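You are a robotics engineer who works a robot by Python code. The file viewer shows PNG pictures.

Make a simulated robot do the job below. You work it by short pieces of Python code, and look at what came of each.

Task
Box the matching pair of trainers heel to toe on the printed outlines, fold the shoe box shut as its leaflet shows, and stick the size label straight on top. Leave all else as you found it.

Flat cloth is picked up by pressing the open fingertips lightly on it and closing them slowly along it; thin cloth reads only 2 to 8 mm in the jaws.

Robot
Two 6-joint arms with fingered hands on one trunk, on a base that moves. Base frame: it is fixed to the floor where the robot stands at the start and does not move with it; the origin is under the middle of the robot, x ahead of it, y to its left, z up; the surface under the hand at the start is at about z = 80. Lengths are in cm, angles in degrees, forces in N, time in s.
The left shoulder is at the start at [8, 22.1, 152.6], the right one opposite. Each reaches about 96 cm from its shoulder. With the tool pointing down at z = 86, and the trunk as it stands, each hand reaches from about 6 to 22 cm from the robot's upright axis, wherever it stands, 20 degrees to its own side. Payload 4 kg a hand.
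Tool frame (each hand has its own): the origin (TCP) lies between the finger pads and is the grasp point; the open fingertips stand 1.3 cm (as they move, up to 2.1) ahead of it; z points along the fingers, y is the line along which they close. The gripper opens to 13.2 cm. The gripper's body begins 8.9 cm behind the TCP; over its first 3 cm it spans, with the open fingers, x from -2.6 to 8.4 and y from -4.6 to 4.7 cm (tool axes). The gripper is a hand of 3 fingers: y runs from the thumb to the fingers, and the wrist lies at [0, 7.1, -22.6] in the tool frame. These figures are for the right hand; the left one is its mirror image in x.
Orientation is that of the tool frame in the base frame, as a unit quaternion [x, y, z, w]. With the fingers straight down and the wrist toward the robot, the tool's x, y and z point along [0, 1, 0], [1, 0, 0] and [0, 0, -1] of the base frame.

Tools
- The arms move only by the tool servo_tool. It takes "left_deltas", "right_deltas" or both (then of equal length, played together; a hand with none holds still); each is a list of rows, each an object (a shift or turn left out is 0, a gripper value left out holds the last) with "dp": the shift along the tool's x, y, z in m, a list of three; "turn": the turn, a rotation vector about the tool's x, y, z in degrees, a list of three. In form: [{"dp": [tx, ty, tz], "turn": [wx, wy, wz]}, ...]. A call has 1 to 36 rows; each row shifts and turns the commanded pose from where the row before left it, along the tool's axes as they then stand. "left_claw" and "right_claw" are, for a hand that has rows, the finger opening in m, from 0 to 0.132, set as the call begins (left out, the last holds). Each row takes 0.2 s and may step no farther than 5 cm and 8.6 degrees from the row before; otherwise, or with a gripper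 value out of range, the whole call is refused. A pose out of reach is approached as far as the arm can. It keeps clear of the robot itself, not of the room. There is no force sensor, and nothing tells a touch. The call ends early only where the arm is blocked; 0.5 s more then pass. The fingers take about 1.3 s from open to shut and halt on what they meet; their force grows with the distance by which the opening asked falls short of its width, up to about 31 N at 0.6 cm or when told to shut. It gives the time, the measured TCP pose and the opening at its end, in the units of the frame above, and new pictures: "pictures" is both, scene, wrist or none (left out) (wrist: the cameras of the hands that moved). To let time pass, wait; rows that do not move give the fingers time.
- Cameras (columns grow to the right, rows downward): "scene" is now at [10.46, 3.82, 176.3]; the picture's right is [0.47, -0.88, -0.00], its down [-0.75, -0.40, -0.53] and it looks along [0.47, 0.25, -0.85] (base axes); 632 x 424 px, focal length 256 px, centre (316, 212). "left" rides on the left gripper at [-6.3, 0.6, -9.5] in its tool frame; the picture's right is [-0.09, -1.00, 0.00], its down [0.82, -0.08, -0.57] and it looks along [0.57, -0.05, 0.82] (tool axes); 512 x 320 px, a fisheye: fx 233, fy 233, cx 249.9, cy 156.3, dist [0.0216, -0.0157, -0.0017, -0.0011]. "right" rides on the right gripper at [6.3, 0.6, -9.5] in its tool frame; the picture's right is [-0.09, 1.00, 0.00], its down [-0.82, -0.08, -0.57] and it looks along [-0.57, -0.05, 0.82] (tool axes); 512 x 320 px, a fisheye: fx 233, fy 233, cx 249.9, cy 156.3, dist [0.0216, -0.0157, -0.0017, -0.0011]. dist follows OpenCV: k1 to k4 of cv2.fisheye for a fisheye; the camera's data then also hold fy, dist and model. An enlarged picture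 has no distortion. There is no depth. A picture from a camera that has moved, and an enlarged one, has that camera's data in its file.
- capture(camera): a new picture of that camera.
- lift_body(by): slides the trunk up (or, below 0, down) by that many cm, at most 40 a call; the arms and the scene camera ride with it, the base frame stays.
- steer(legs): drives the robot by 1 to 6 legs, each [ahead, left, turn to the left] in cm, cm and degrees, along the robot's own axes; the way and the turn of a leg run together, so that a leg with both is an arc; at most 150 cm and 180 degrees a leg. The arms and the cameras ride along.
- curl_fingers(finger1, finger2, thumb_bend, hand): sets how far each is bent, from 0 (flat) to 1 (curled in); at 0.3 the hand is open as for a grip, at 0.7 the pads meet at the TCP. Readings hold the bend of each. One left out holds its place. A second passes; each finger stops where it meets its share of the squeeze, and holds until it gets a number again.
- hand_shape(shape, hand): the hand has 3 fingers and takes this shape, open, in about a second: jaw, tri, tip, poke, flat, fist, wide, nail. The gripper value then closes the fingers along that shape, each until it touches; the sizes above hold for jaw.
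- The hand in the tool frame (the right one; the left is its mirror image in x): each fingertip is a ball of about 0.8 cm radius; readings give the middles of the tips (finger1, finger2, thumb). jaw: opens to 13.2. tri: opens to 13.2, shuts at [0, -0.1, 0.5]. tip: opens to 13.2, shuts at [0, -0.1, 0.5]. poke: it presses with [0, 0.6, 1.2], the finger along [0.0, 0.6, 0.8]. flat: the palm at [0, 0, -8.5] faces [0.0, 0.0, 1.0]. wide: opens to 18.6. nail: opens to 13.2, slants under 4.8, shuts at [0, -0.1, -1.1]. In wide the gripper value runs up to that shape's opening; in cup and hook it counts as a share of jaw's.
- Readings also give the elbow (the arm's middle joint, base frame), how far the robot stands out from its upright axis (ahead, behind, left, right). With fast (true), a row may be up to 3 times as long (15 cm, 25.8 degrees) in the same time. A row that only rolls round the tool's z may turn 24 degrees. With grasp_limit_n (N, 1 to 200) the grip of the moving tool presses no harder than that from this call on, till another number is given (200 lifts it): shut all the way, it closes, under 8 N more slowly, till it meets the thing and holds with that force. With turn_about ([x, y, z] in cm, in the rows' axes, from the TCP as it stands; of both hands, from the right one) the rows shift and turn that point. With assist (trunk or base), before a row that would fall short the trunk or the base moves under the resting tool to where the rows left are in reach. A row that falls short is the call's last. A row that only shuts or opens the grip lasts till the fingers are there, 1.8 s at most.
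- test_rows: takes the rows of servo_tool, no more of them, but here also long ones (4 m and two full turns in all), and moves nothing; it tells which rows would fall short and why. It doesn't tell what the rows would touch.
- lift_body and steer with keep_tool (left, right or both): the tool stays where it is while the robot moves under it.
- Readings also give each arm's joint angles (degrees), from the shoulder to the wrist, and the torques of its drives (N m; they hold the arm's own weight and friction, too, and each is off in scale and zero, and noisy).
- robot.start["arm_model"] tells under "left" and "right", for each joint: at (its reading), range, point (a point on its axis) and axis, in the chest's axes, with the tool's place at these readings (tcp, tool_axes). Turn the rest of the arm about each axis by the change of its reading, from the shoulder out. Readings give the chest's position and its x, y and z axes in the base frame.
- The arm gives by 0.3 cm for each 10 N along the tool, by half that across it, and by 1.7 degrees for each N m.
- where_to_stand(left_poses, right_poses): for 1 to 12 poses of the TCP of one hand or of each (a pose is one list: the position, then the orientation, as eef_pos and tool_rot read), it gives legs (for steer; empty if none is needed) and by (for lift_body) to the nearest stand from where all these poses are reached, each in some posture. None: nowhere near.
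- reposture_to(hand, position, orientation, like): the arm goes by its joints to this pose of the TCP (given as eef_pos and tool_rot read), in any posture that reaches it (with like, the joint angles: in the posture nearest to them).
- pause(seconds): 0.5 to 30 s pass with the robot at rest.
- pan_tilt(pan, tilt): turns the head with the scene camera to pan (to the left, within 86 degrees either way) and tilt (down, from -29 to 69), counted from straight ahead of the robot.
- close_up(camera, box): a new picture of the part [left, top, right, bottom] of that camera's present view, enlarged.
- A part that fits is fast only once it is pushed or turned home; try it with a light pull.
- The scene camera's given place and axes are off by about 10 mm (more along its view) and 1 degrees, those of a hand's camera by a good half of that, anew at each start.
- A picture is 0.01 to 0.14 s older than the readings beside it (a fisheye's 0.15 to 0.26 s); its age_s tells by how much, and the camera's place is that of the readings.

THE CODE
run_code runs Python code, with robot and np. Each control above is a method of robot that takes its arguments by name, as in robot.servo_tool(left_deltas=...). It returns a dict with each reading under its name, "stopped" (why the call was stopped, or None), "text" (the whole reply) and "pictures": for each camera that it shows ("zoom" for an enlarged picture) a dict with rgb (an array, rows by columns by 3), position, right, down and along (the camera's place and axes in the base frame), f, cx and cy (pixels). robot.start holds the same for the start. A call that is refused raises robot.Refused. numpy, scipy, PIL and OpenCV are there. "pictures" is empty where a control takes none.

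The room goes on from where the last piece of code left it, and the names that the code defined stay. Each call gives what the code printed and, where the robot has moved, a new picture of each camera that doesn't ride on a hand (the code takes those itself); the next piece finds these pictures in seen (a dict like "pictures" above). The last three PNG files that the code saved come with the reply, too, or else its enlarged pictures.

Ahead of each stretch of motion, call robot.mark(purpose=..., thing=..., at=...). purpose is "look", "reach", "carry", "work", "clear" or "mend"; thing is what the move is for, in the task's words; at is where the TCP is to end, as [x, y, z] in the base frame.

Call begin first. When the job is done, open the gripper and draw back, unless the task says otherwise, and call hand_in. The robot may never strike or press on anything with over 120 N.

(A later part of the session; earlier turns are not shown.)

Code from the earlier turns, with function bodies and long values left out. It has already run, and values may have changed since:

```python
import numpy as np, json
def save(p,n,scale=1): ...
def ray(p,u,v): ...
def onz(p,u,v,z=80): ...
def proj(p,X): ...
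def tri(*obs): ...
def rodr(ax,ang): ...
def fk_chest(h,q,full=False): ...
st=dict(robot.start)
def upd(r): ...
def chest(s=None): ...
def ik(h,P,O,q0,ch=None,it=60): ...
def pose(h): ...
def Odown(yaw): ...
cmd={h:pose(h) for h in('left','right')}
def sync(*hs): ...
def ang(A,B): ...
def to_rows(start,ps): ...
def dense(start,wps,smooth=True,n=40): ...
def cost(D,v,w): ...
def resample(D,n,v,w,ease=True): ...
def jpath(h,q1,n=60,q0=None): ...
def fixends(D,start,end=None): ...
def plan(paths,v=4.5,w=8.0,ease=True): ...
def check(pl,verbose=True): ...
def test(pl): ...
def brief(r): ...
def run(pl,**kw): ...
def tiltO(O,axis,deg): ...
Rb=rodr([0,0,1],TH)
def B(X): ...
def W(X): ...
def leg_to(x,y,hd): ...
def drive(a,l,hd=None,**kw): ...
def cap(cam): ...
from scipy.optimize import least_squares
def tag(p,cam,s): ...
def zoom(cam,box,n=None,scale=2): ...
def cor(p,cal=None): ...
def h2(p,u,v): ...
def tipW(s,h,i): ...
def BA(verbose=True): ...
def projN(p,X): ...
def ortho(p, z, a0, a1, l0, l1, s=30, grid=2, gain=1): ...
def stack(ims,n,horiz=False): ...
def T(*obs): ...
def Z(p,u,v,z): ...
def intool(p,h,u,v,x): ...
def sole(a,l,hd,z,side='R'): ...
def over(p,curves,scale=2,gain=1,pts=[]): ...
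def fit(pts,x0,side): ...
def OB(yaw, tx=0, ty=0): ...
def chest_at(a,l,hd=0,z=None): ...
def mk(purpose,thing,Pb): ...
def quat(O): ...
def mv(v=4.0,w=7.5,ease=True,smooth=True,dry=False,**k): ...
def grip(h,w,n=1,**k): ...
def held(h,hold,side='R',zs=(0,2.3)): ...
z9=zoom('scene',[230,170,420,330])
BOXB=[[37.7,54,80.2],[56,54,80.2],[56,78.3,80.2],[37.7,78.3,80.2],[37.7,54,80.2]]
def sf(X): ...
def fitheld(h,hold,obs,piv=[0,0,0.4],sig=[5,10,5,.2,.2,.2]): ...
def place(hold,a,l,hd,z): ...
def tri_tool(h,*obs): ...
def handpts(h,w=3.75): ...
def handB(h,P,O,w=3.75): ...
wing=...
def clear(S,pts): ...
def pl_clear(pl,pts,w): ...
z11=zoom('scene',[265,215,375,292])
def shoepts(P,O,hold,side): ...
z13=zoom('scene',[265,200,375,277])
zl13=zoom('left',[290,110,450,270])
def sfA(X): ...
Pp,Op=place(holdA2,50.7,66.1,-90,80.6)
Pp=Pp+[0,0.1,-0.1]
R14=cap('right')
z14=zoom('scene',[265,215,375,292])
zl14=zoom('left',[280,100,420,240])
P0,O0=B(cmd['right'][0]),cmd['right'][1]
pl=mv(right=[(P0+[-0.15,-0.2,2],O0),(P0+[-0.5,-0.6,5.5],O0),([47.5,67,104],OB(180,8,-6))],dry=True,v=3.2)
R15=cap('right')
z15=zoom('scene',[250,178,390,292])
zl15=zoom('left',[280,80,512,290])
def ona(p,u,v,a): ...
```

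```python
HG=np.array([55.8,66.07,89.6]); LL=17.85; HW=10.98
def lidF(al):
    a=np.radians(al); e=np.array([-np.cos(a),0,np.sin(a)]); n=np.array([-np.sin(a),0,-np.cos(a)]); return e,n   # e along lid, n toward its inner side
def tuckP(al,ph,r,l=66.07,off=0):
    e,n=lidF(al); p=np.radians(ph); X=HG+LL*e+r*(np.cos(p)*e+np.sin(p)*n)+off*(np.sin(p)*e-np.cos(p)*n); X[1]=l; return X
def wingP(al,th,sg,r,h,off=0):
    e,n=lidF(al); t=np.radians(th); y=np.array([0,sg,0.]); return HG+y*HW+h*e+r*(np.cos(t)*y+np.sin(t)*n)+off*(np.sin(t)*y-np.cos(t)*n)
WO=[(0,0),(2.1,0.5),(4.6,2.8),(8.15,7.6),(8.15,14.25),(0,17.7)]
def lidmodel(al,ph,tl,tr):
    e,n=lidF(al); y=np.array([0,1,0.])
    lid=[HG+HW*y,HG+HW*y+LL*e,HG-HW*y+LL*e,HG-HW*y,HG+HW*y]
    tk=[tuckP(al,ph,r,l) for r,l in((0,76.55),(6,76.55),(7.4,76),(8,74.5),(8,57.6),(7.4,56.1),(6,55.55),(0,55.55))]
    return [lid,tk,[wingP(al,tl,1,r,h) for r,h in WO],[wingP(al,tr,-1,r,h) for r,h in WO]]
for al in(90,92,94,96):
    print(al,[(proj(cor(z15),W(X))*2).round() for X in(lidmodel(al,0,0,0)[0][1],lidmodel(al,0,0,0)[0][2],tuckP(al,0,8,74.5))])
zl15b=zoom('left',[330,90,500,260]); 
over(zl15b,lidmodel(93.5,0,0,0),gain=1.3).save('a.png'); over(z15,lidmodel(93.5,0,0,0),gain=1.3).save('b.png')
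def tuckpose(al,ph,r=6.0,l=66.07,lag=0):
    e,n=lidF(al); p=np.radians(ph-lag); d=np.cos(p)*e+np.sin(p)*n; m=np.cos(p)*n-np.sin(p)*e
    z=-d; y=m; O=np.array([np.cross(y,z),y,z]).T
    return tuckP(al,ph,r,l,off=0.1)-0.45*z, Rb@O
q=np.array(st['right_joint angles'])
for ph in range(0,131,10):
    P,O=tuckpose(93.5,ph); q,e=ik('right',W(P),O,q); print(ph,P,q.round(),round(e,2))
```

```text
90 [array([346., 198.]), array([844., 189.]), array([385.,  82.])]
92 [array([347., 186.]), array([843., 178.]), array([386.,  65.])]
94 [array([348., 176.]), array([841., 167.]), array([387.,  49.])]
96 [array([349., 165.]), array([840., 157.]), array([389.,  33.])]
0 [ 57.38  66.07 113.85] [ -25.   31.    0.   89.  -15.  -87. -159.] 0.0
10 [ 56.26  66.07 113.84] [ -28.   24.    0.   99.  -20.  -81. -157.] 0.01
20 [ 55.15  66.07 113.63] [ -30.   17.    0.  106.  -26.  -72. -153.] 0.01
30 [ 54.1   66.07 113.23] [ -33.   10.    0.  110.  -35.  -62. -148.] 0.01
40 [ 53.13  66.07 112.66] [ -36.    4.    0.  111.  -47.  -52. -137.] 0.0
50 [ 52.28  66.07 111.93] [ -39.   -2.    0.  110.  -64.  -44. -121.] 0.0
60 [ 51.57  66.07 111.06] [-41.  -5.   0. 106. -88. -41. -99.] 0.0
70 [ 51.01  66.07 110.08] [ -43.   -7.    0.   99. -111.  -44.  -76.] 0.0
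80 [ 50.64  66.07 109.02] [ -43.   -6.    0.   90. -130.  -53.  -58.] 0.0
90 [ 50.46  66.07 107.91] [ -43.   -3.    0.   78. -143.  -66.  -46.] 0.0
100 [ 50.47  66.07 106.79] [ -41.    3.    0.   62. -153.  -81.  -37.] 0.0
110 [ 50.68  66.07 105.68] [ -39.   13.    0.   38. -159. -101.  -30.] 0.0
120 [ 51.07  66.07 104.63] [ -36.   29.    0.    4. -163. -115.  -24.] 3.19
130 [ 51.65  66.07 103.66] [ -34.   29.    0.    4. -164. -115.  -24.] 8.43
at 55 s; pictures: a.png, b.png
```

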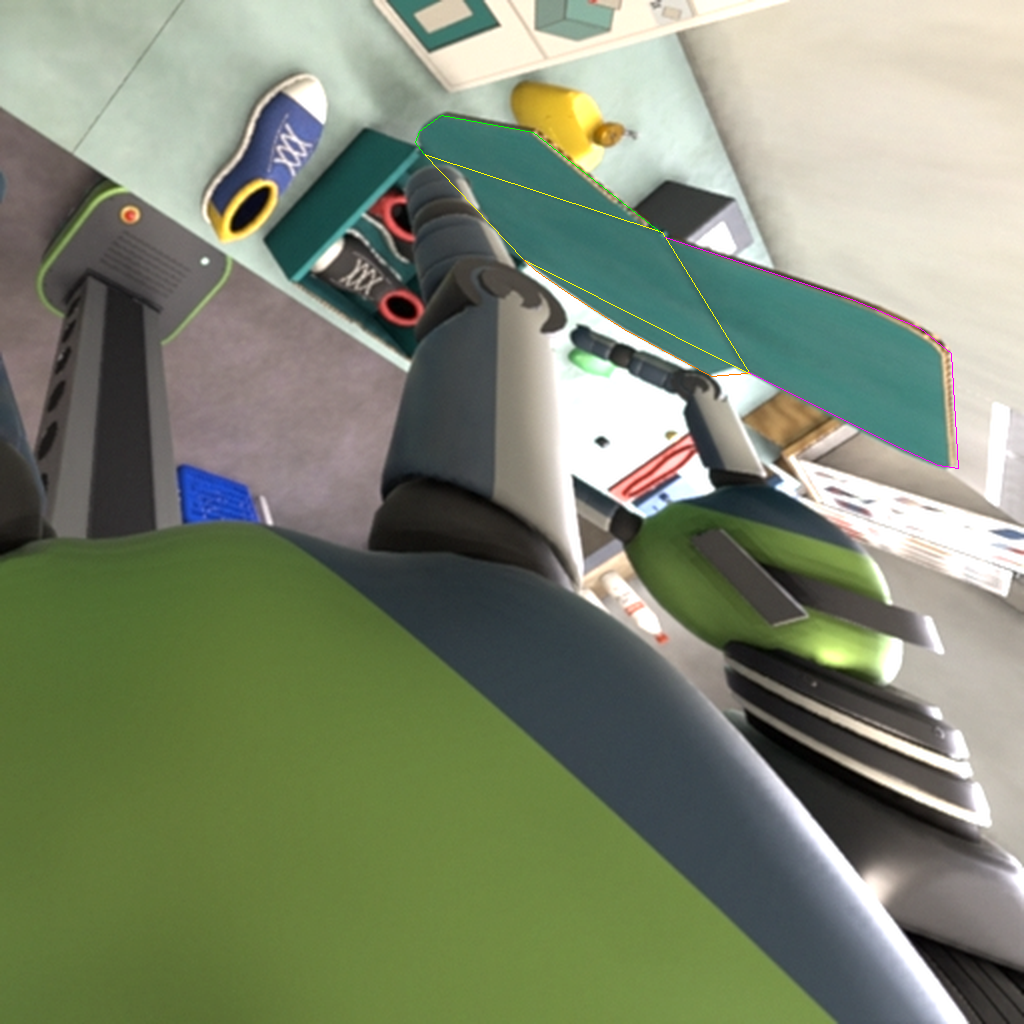

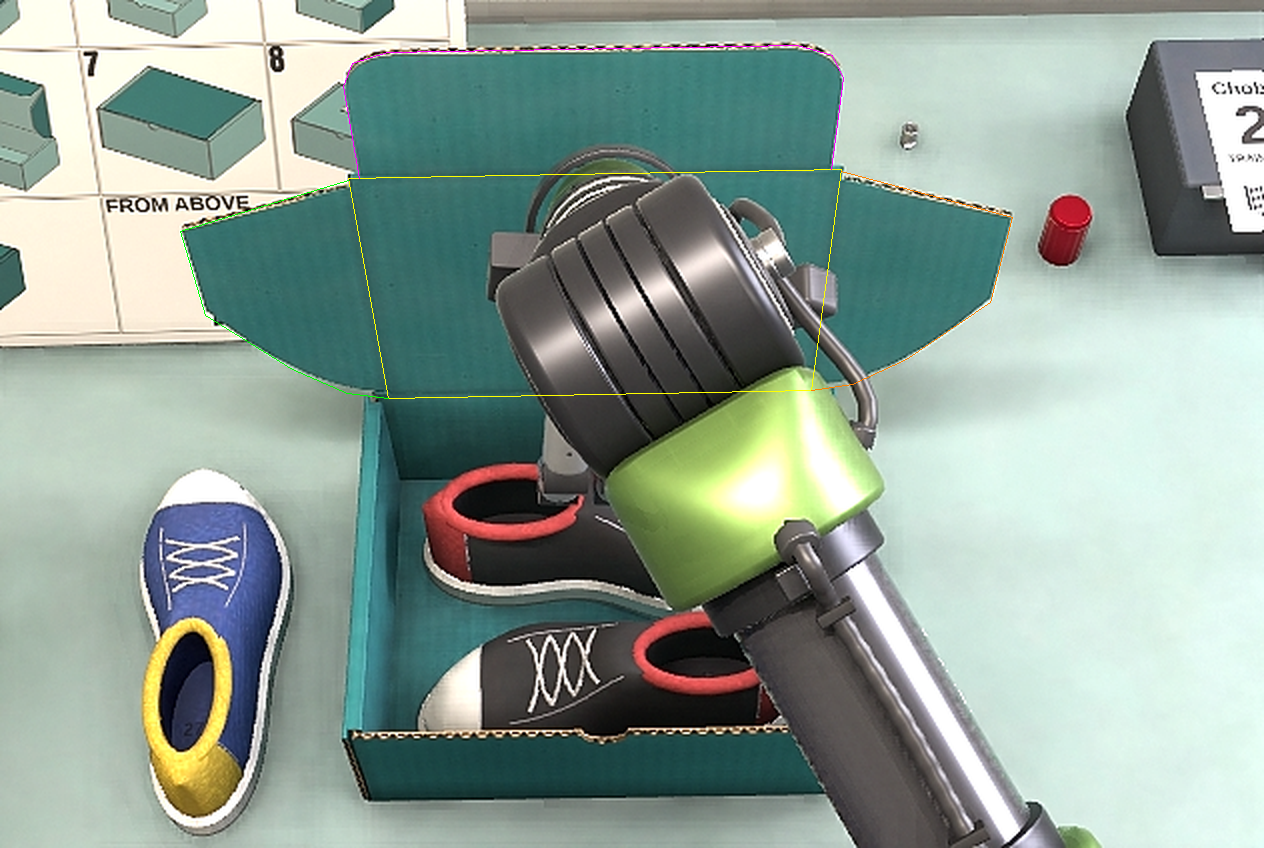

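```python
AL=94.0
def tp(ph,al=None,r=6.0):
    return tuckpose(AL if al is None else al,ph,r=r,lag=-8+18*ph/100)
Pt,Ot=tp(0); print(Pt)
lidpts=np.array([HG+lidF(AL)[0]*h+[0,dl,0] for h in np.arange(0,26,.5) for dl in np.arange(-11,11.1,.5)])
wp=[([49,66.5,113],OB(180,8,-2)),([52,66.1,118.2],Ot),([56.3,66.07,118.3],Ot),(Pt+[0,0,1.5],Ot),(Pt,Ot)]
pl=mv(right=wp,dry=True,v=3.4)
print([clear(handB('right',B(P),O,4.0),lidpts)[0] for P,O in pl['right']])
print(np.array([B(P) for P,O in pl['right']]))
```

```text
[ 57.53  66.07 113.83]
right rows 9 ik err 0.0 margin 12.7 max dq 5.9 q end [ -26.   27.    0.   95.  -18.  -81. -157.]
every row is in reach
right fingertips at the last pose, as now bent (base frame): [[31.9, 78.2, 113.1], [31.1, 80.4, 113.2], [38.1, 81.4, 113.8]]
[4.23, 4.03, 3.85, 3.85, 3.71, 2.45, 2.63, 1.95, 1.91]
[[ 47.57  66.97 105.82]
 [ 47.99  66.83 108.82]
 [ 48.67  66.61 111.77]
 [ 49.52  66.38 114.67]
 [ 50.85  66.22 117.38]
 [ 53.57  66.05 118.26]
 [ 56.57  66.07 118.17]
 [ 57.53  66.07 115.35]
 [ 57.53  66.07 113.83]]
at 55 s; pictures: scene
```

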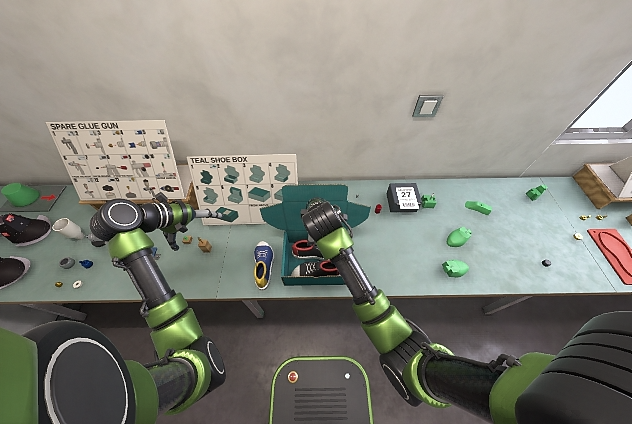

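```python
mk('reach','top flap of the shoe box lid',Pt)
run(pl,right_claw=0.04)
R16=cap('right'); over(R16,lidmodel(AL,0,0,0),gain=1.3).save('a.png')
arc=[tp(ph) for ph in range(5,101,5)]
pl=mv(right=arc,dry=True,w=7)
```

```text
t 57.7 stopped None | l: [ 11.99 110.03 110.41] err [ 0.17 -0.05  0.16] 0.0deg w 13.18 | r: [ 34.68  80.24 114.01] err [-0.02 -0.2   0.18] 0.2deg w 4.03 | chest z 152.63
right rows 13 ik err 0.02 margin 15.4 max dq 16.8 q end [ -43.   -2.    0.   75. -143.  -67.  -45.]
every row is in reach
right fingertips at the last pose, as now bent (base frame): [[28.8, 77.2, 104.2], [28.0, 79.5, 104.2], [28.7, 78.4, 109.9]]
at 58 s; pictures: scene, a.png
```

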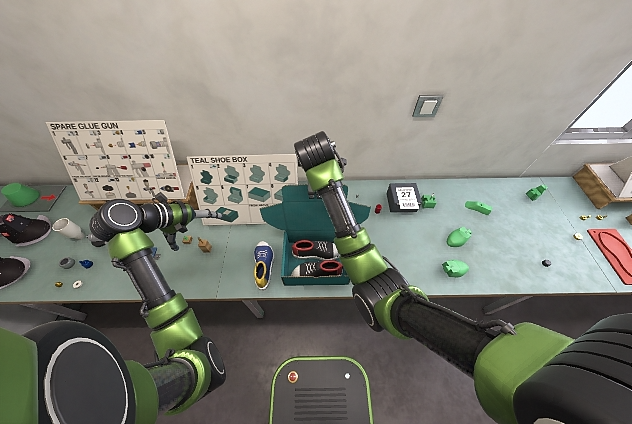

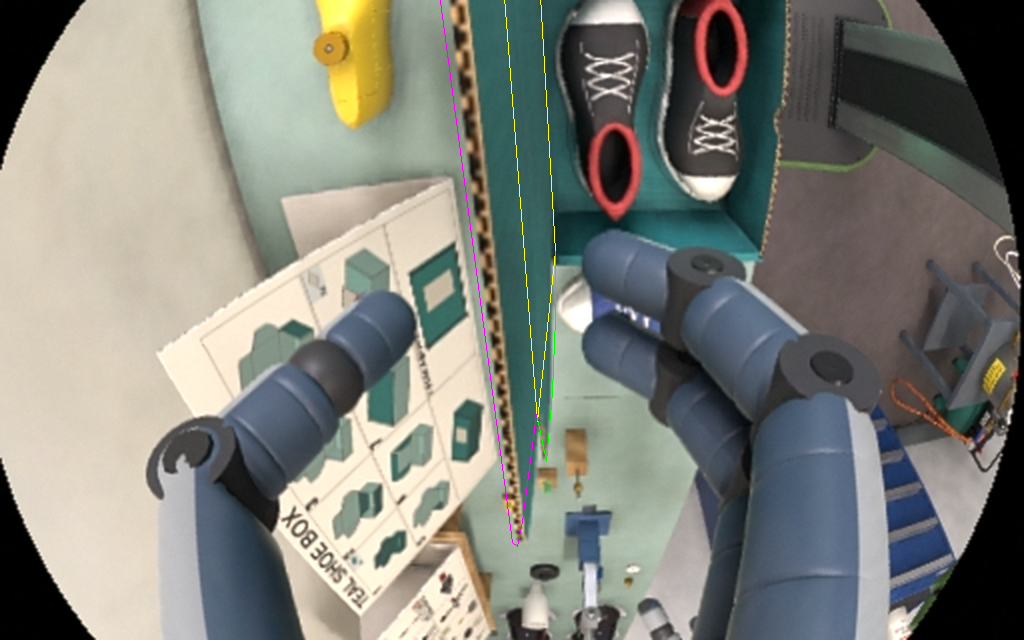

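```python
zs16=zoom('right',[265,0,405,140]); over(zs16,[sole(42.55,66.1,90,80.5),sole(50.95,66.1,-90,80.5,'L')],gain=1.4).save('a.png')
mk('work','fold the top flap of the lid',tp(100)[0])
grip('right',0.0,grasp_limit_n=6)
mv(right=[tp(ph) for ph in range(5,101,5)],w=6.5)
R17=cap('right'); over(R17,lidmodel(AL,100,0,0),gain=1.3).save('b.png')
zl17=zoom('left',[330,90,500,260]); over(zl17,lidmodel(AL,100,0,0),gain=1.3).save('c.png')
print(st['right_fingertips'])
```

```text
t 59.9 stopped None | l: [ 12.04 110.05 110.39] err [ 0.22 -0.03  0.14] 0.0deg w 13.18 | r: [ 34.69  80.26 113.96] err [-0.01 -0.18  0.13] 0.1deg w 0.11 | chest z 152.59
[[1.23, 0.74, 0.52], [-1.15, 0.72, 0.51], [-0.02, -1.01, 0.4]] [0.71, 0.71, 0.69]
t 63.2 stopped None | l: [ 11.99 109.99 110.44] err [ 0.17 -0.09  0.19] 0.0deg w 13.18 | r: [ 28.02  78.21 107.49] err [-0.1  -0.13  0.58] 0.3deg w 0.11 | chest z 152.68
[[1.06, 0.55, 0.52], [-1.15, 0.55, 0.48], [-0.04, -1.25, 0.53]]
at 63 s; pictures: scene, a.png, b.png, c.png
```

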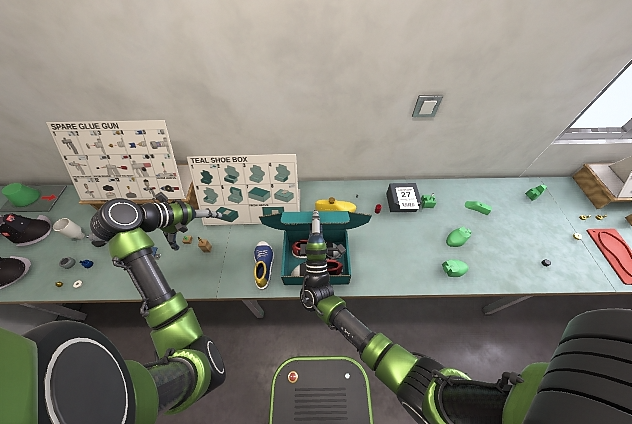

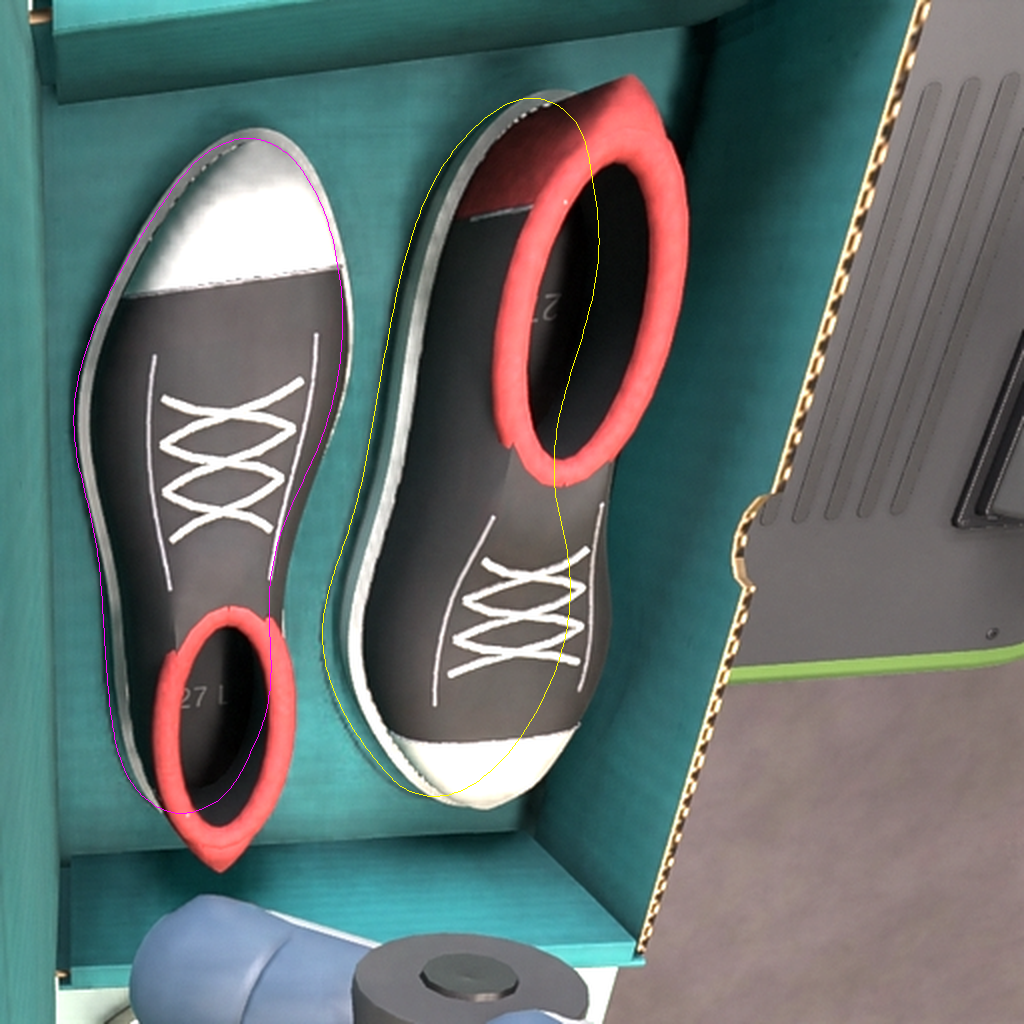

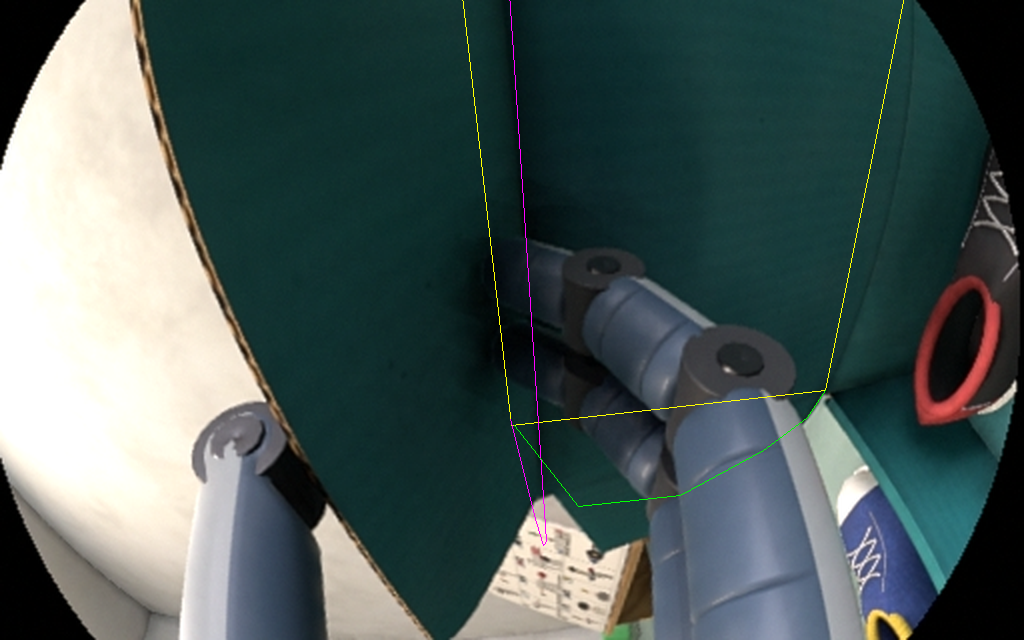

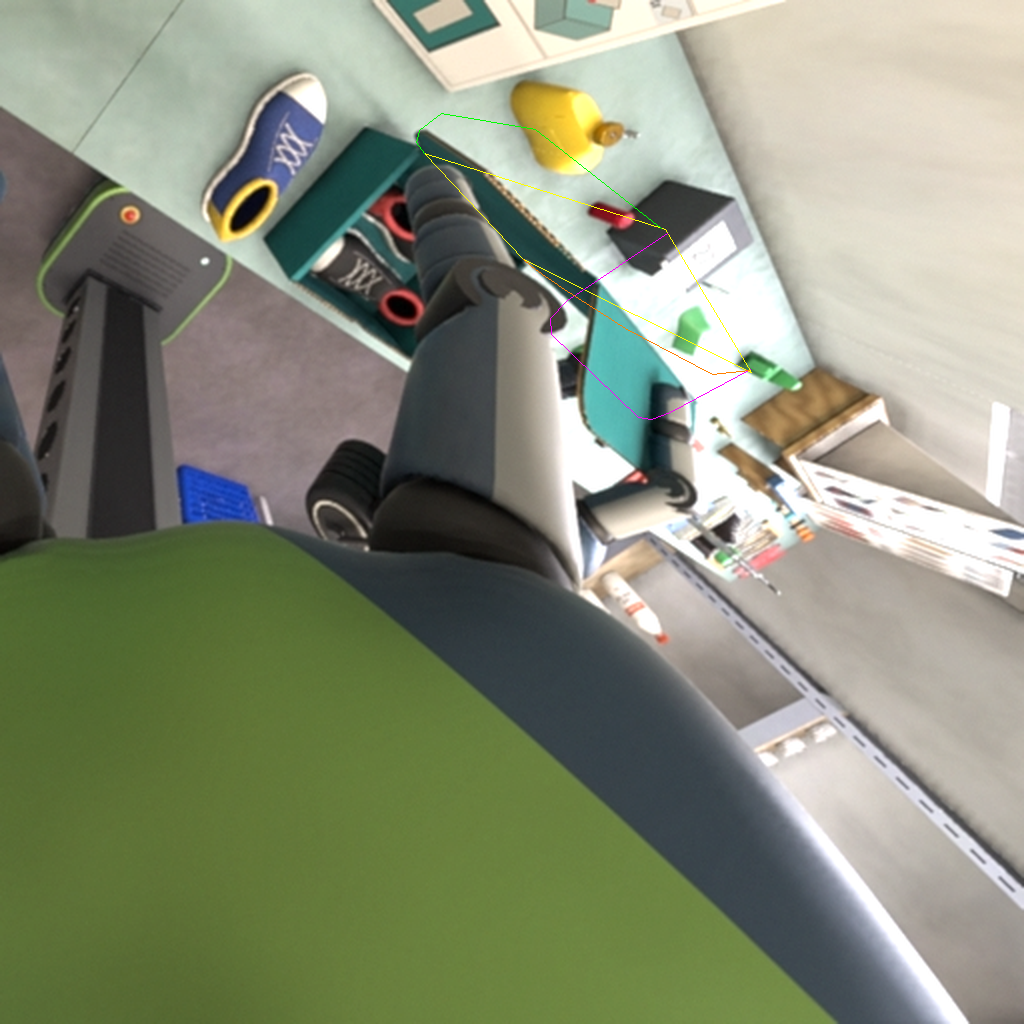

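```python
z17=zoom('scene',[250,178,390,292],'a.png')
def fitlid(obs,x0,free=(0,1,2,3)):
    # obs: (name,(p,u,v))
    def pt(n,x):
        al,ph,tl,tr=x
        return dict(nL=wingP(al,tl,1,0,17.8),nR=wingP(al,tr,-1,0,17.8),wLt=wingP(al,tl,1,8.15,14.25),wLb=wingP(al,tl,1,8.15,7.6),wRt=wingP(al,tr,-1,8.15,14.25),wRb=wingP(al,tr,-1,8.15,7.6),tL=tuckP(al,ph,7.45,76.0),tR=tuckP(al,ph,7.45,56.1))[n]
    def full(y):
        x=np.array(x0,float); x[list(free)]=y; return x
    def f(y):
        out=[]
        for n,(p,u,v) in obs:
            o,d=ray(cor(p),u,v); D=W(pt(n,full(y)))-o; out+=list(D-d*np.linalg.norm(D))
        return np.r_[out,1e-3*(y-np.array(x0)[list(free)])]
    s=least_squares(f,np.array(x0,float)[list(free)]); x=full(s.x); print('lid,tuck,wl,wr',x.round(1),'res',np.linalg.norm(s.fun[:3*len(obs)].reshape(-1,3),axis=1)); return x
x=fitlid([('nL',h2(zl17,594,277)),('wLt',h2(zl17,489,173)),('wLt',h2(R17,603,549)),('nL',h2(R17,530,506)),('tL',h2(R17,445,640)),('tL',h2(zl17,584,415))],[80,50,0,0])
over(zl17,lidmodel(*x),gain=1.3).save('b.png'); over(R17,lidmodel(*x),gain=1.6).save('c.png'); over(z17,lidmodel(*x)+[BOXB],gain=1.2).save('a.png')
print(st['right_joint torques'])
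```

```text
lid,tuck,wl,wr [80.1 51.1 -0.9  0. ] res [0.24 0.12 0.78 0.48 0.4  0.4 ]
[-0.58, 4.35, -0.26, 3.36, 0.96, 1.21, 0.02]
at 63 s; pictures: b.png, c.png, a.png
```

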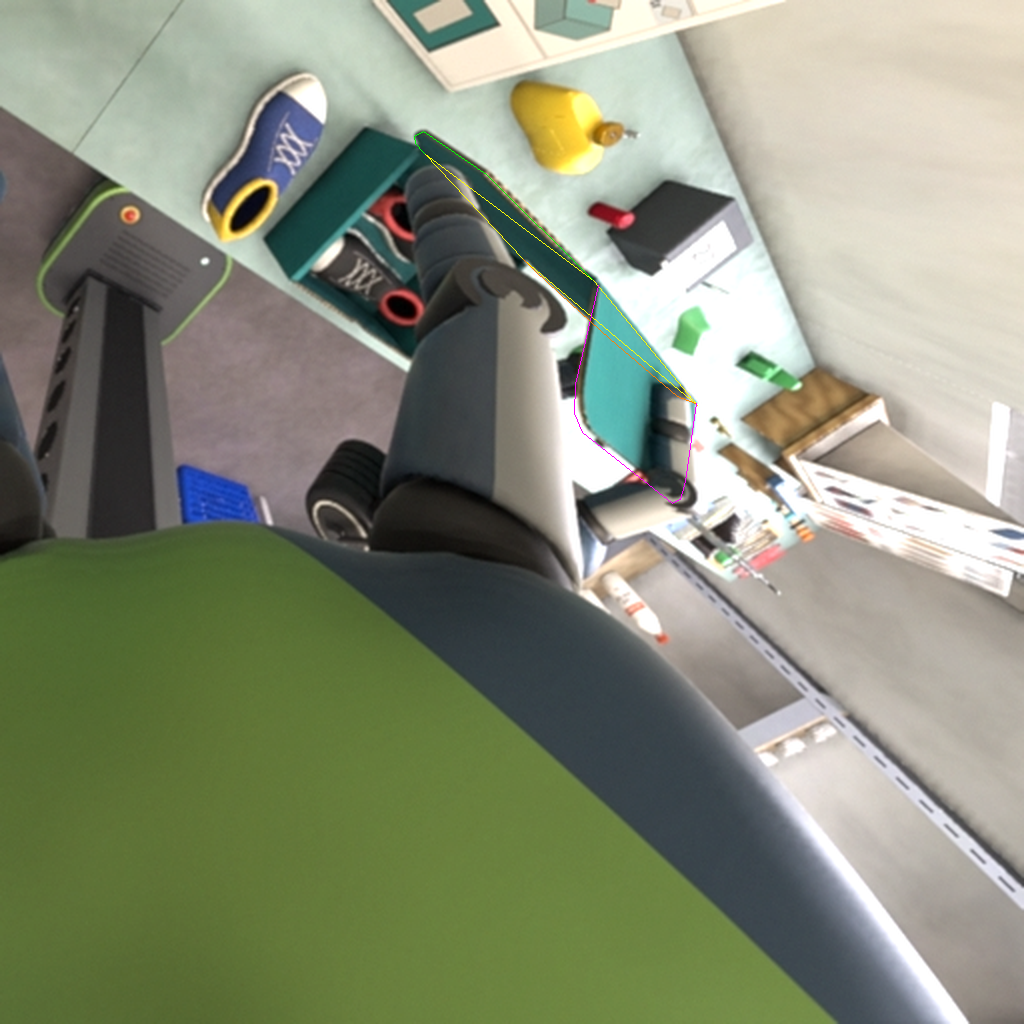

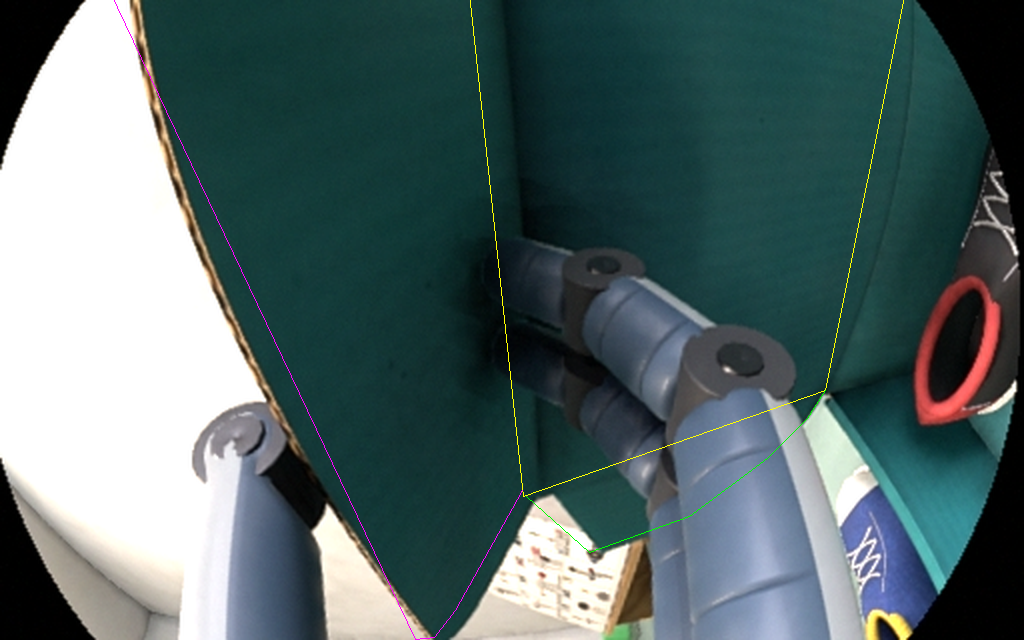

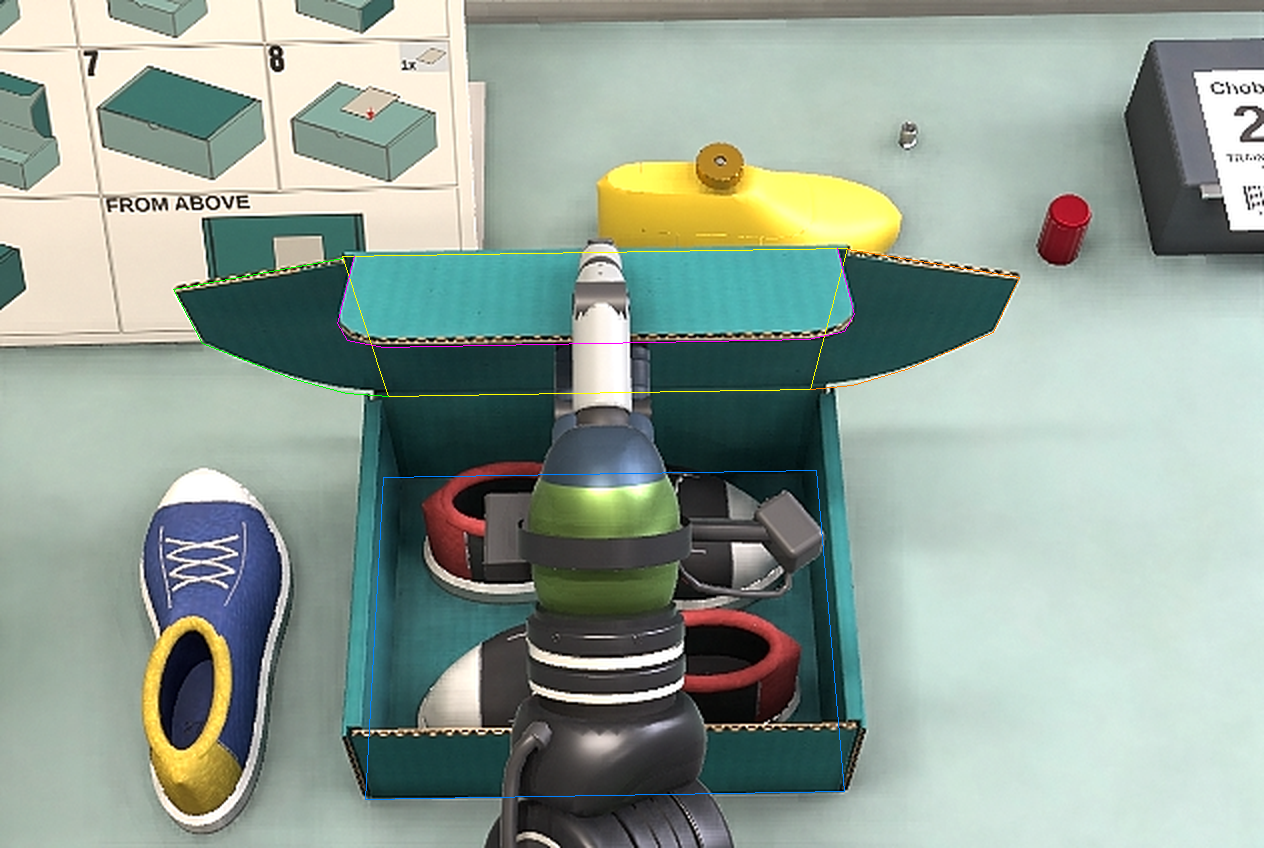

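```python
P,O=tuckpose(80,50,r=6.0,lag=-10); print(P,B(cmd['right'][0]))
mk('mend','top flap of the lid, grip nearer its edge',P)
mv(right=[(P,O)],v=1.6,w=6,right_claw=0.022)
R18=cap('right'); over(R18,lidmodel(80,50,0,0),gain=1.5).save('b.png')
zl18=zoom('left',[330,90,500,260]); over(zl18,lidmodel(80,50,0,0),gain=1.3).save('a.png')
z18=zoom('scene',[250,178,390,292]); over(z18,lidmodel(80,50,0,0)+[BOXB],gain=1.2).save('c.png')
```

```text
[ 47.13  66.07 110.42] [ 50.62  66.07 106.91]
t 64.8 stopped None | l: [ 12.05 110.02 110.42] err [ 0.23 -0.06  0.17] 0.0deg w 13.18 | r: [ 24.79  77.14 110.55] err [-0.01 -0.14  0.13] 0.2deg w 2.86 | chest z 152.62
at 65 s; pictures: scene, b.png, a.png, c.png
```

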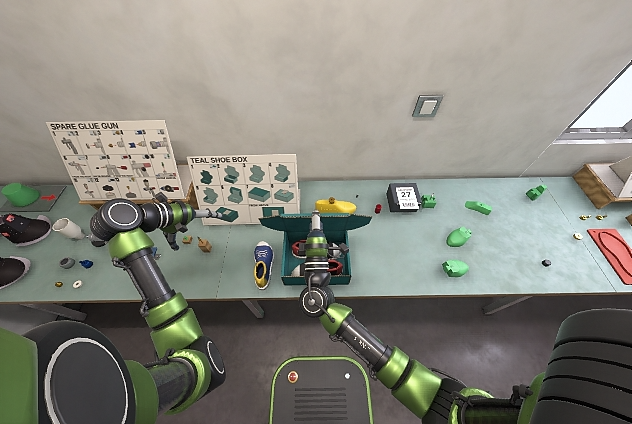

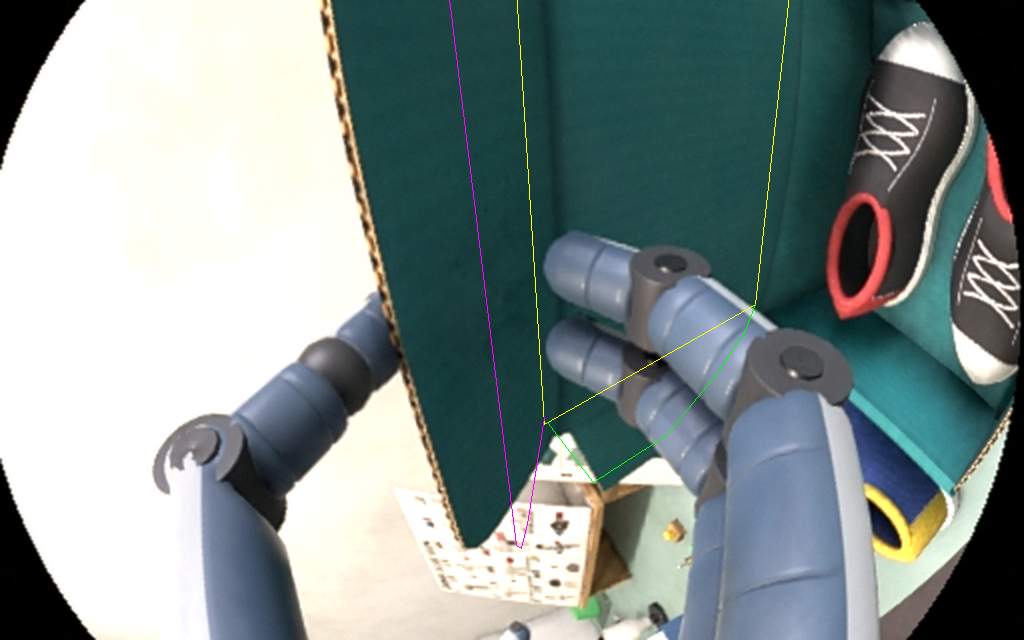

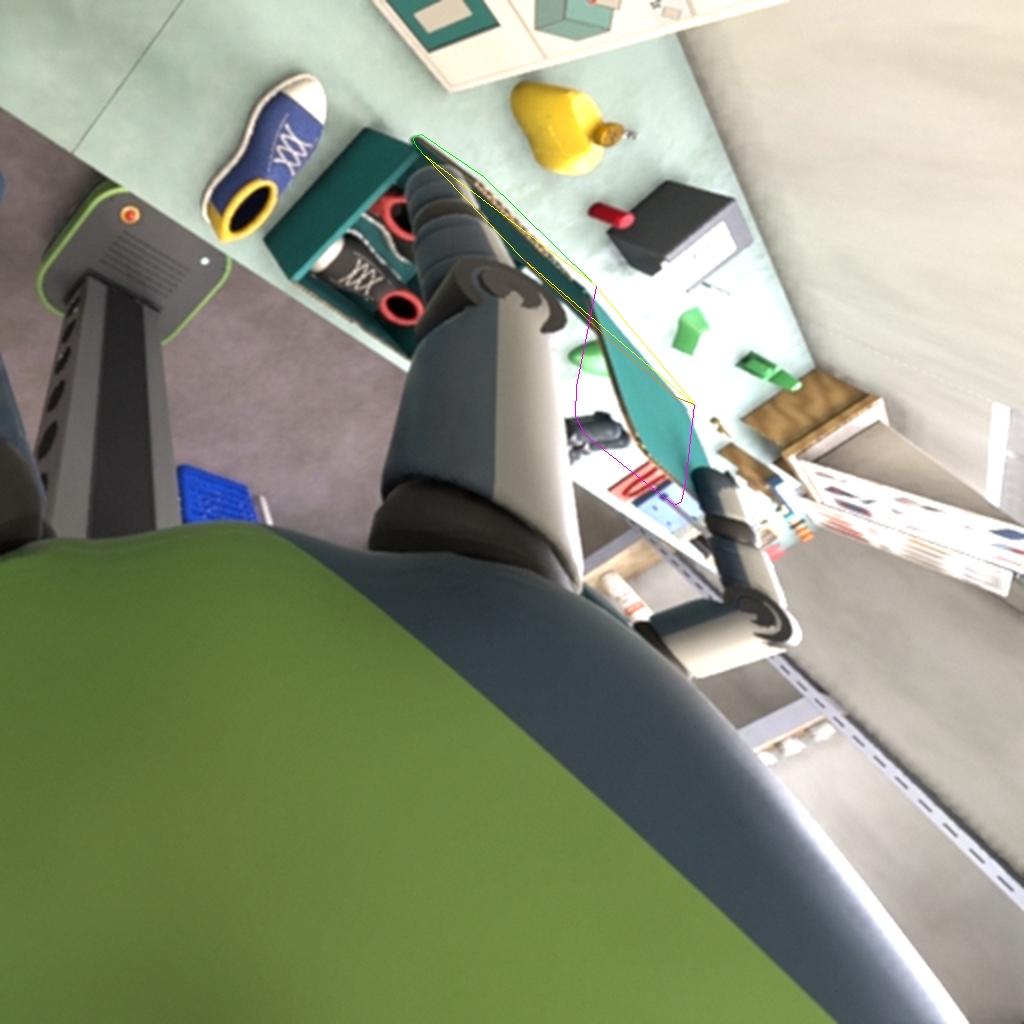

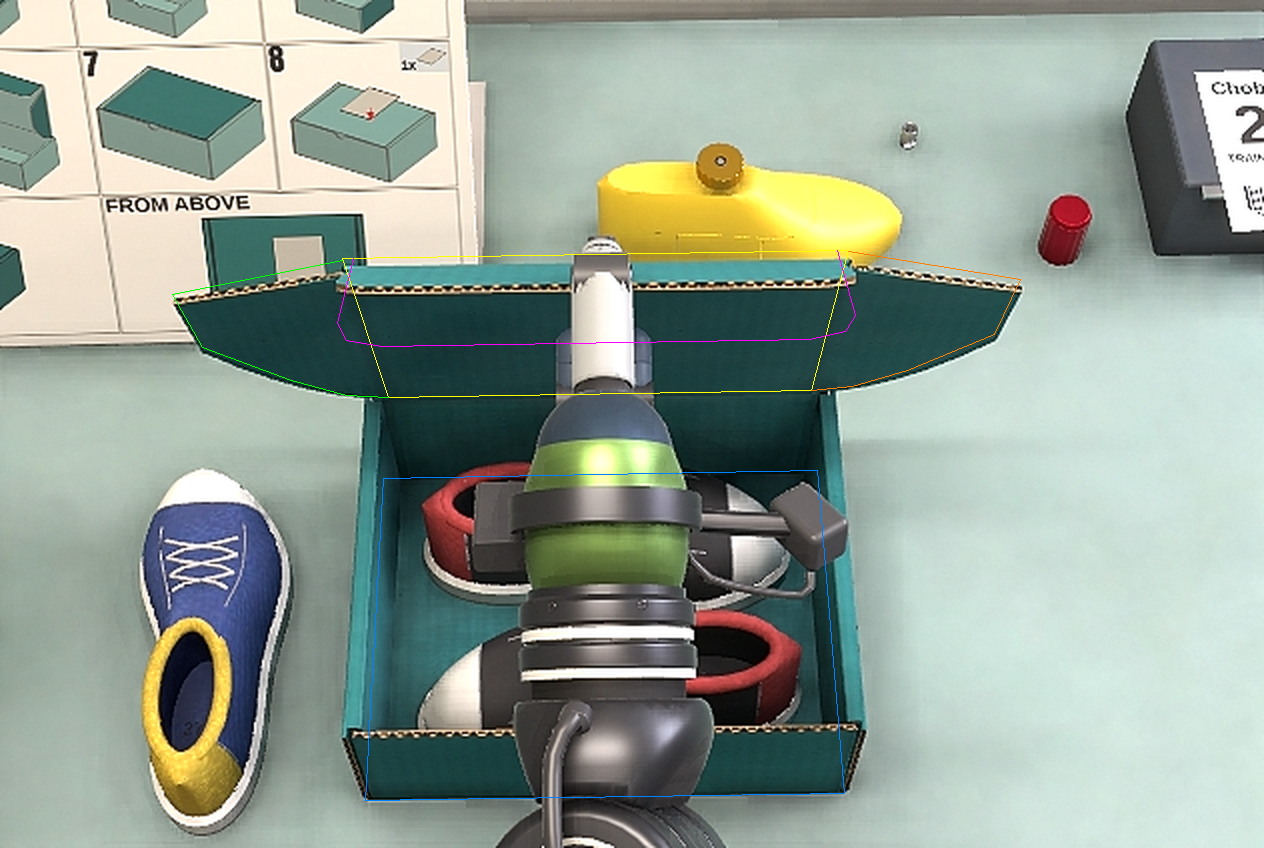

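```python
x=fitlid([('nL',h2(z18,342,270)),('nR',h2(z18,852,261)),('wLt',h2(z18,176,299)),('wRt',h2(z18,1020,288)),('tL',h2(R18,478,545)),('tL',h2(zl18,638,438))],[80,30,0,0])
grip('right',0.0,grasp_limit_n=25)
R19=cap('right'); over(R19,lidmodel(79,49,0,0),gain=1.5).save('b.png')
zl19=zoom('left',[330,90,500,260]); over(zl19,lidmodel(79,49,0,0),gain=1.3).save('a.png')
seq=[(80+(108-80)*t,50+(135-50)*t,-10+32*t) for t in np.linspace(0,1,13)[1:]]
wp=[tuckpose(al,ph,r=6.0,lag=lg) for al,ph,lg in seq]
print(np.array([p for p,o in wp]))
pl=mv(right=wp,dry=True,v=1.2,w=5)
```

```text
lid,tuck,wl,wr [78.4 30.4 -1.2  0.1] res [0.02 0.12 0.16 0.07 0.31 0.3 ]
t 66.9 stopped None | l: [ 12.05 110.02 110.42] err [ 0.23 -0.06  0.17] 0.0deg w 13.18 | r: [ 24.94  77.07 110.32] err [ 0.14 -0.21 -0.1 ] 0.2deg w 1.04 | chest z 152.62
[[1.23, -0.04, 0.2], [-1.15, 0.01, 0.16], [0.01, -1.6, 0.11]] [0.73, 0.74, 0.63]
[[ 47.61  66.07 110.08]
 [ 48.12  66.07 109.69]
 [ 48.68  66.07 109.26]
 [ 49.28  66.07 108.78]
 [ 49.92  66.07 108.27]
 [ 50.6   66.07 107.72]
 [ 51.33  66.07 107.14]
 [ 52.08  66.07 106.54]
 [ 52.88  66.07 105.91]
 [ 53.71  66.07 105.25]
 [ 54.58  66.07 104.58]
 [ 55.48  66.07 103.9 ]]
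right rows 10 ik err 0.01 margin 9.2 max dq 8.5 q end [ -37.   13.    0.   43. -155.  -85.  -30.]
every row is in reach
right fingertips at the last pose, as now bent (base frame): [[33.4, 78.7, 104.0], [32.6, 80.9, 104.0], [32.7, 79.7, 105.6]]
at 67 s; pictures: scene, b.png, a.png
```

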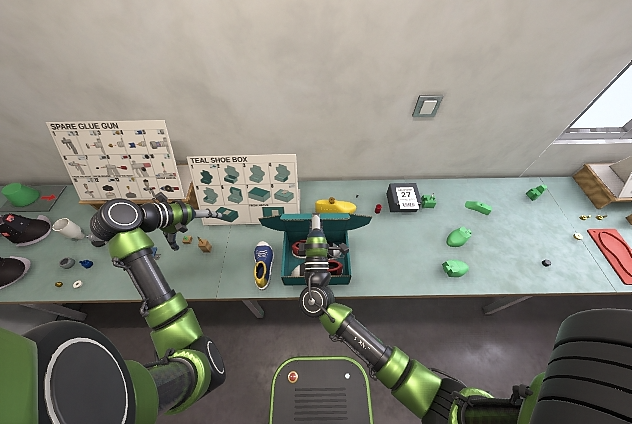

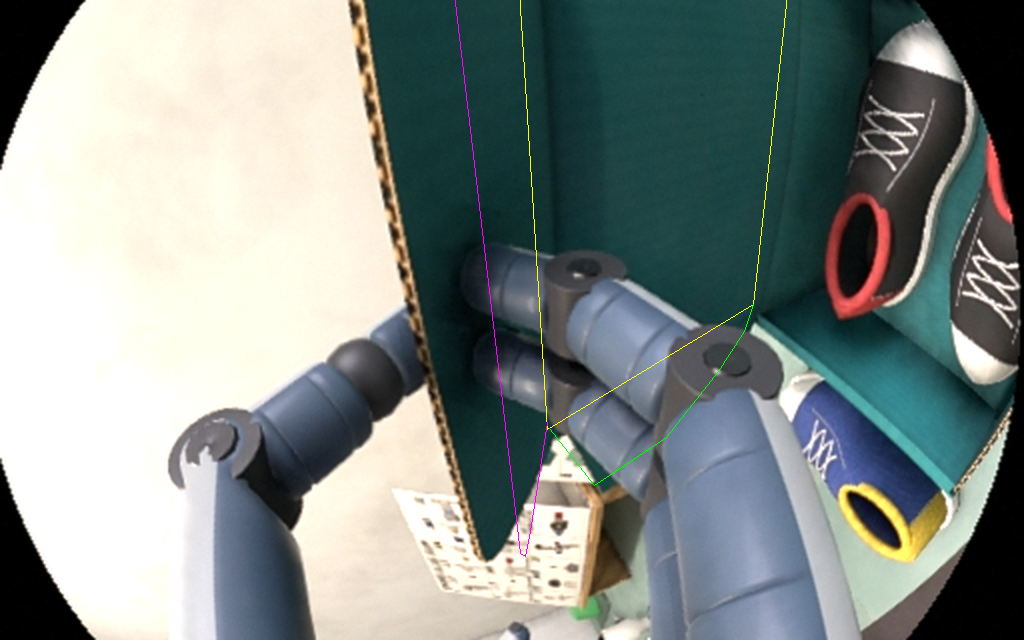

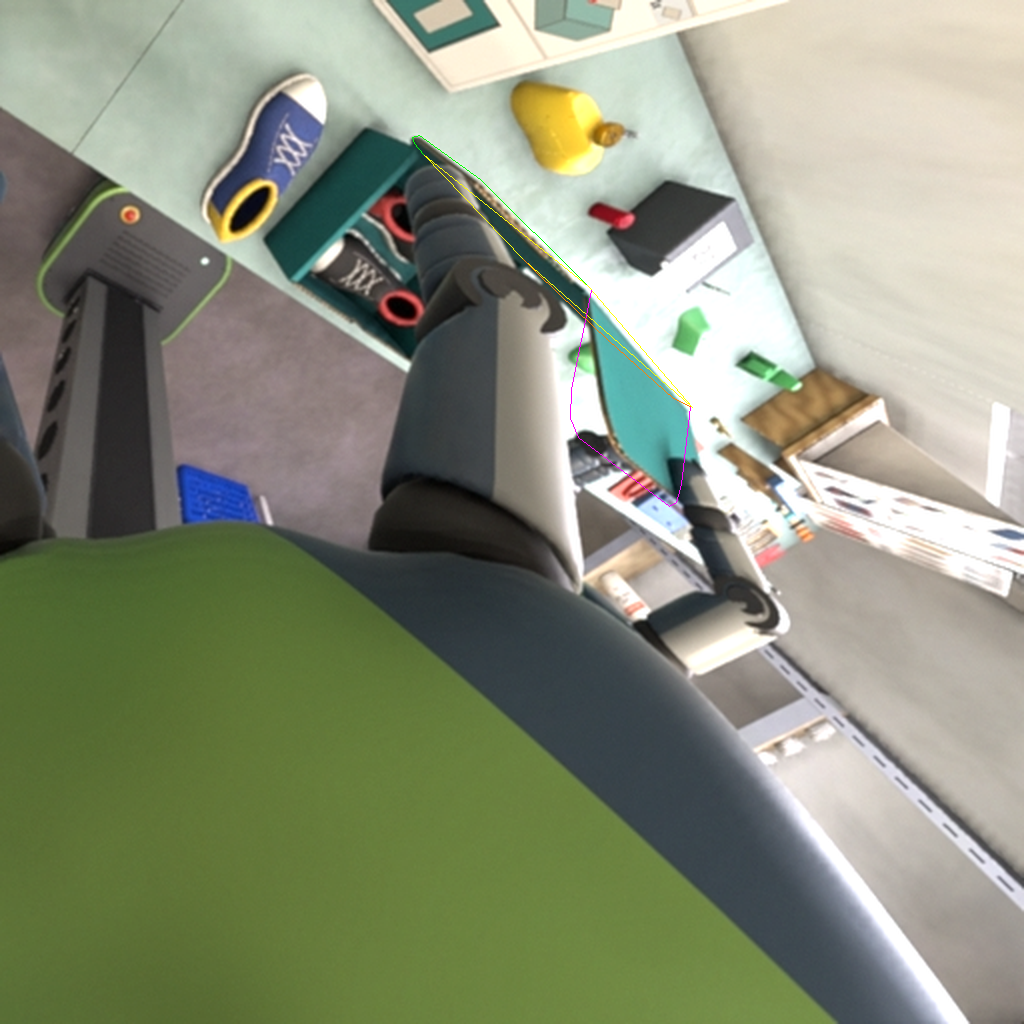

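```python
P,O=pose('right'); pin=np.array([0,-0.8,0.2]); X=B(P+O@pin); e,n=lidF(78.5); d=X-(HG+LL*e); r0=np.hypot(d@e,d@n); ph0=np.degrees(np.arctan2(d@n,d@e)); print(X,r0,ph0)
def tuckpin(al,ph,lag,r):
    P,O=tuckpose(al,ph,r=r,lag=lag); return tuckP(al,ph,r)-(Rb.T@O)@pin,O
lag0=ph0-78.5+20
seq=[(78.5+(102-78.5)*t**1.3,ph0+(120-ph0)*t,lag0+(14-lag0)*t) for t in np.linspace(0,1,13)[1:]]
wp=[tuckpin(al,ph,lg,r0) for al,ph,lg in seq]; print(B(P),np.array([p for p,o in wp]))
mk('work','fold the top flap of the lid',wp[-1][0])
mv(right=wp,v=1.2,w=5)
R20=cap('right'); over(R20,lidmodel(102,120,0,0),gain=1.5).save('b.png')
zl20=zoom('left',[330,90,500,260]); over(zl20,lidmodel(102,120,0,0),gain=1.3).save('a.png')
z20=zoom('scene',[250,178,390,292]); over(z20,lidmodel(102,120,0,0)+[BOXB],gain=1.2).save('c.png'); print(st['right_fingertips'])
```

```text
[ 47.67  65.83 111.  ] 6.015535516289496 37.9566982470688
[ 47.21  65.83 110.32] [[ 47.15  66.07 109.86]
 [ 47.3   66.07 109.43]
 [ 47.57  66.07 108.99]
 [ 47.95  66.07 108.54]
 [ 48.42  66.07 108.09]
 [ 48.97  66.07 107.61]
 [ 49.6   66.07 107.12]
 [ 50.29  66.07 106.61]
 [ 51.05  66.07 106.09]
 [ 51.87  66.07 105.54]
 [ 52.73  66.07 104.98]
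 [ 53.65  66.07 104.39]]
t 69.3 stopped None | l: [ 11.95 109.96 110.34] err [ 0.13 -0.12  0.09] 0.0deg w 13.18 | r: [ 30.97  79.07 104.66] err [-0.03 -0.19  0.27] 0.3deg w 0.96 | chest z 152.63
[[1.17, -0.11, 0.27], [-1.25, -0.06, 0.24], [0.07, -1.52, 0.08]]
at 69 s; pictures: scene, b.png, a.png, c.png
```

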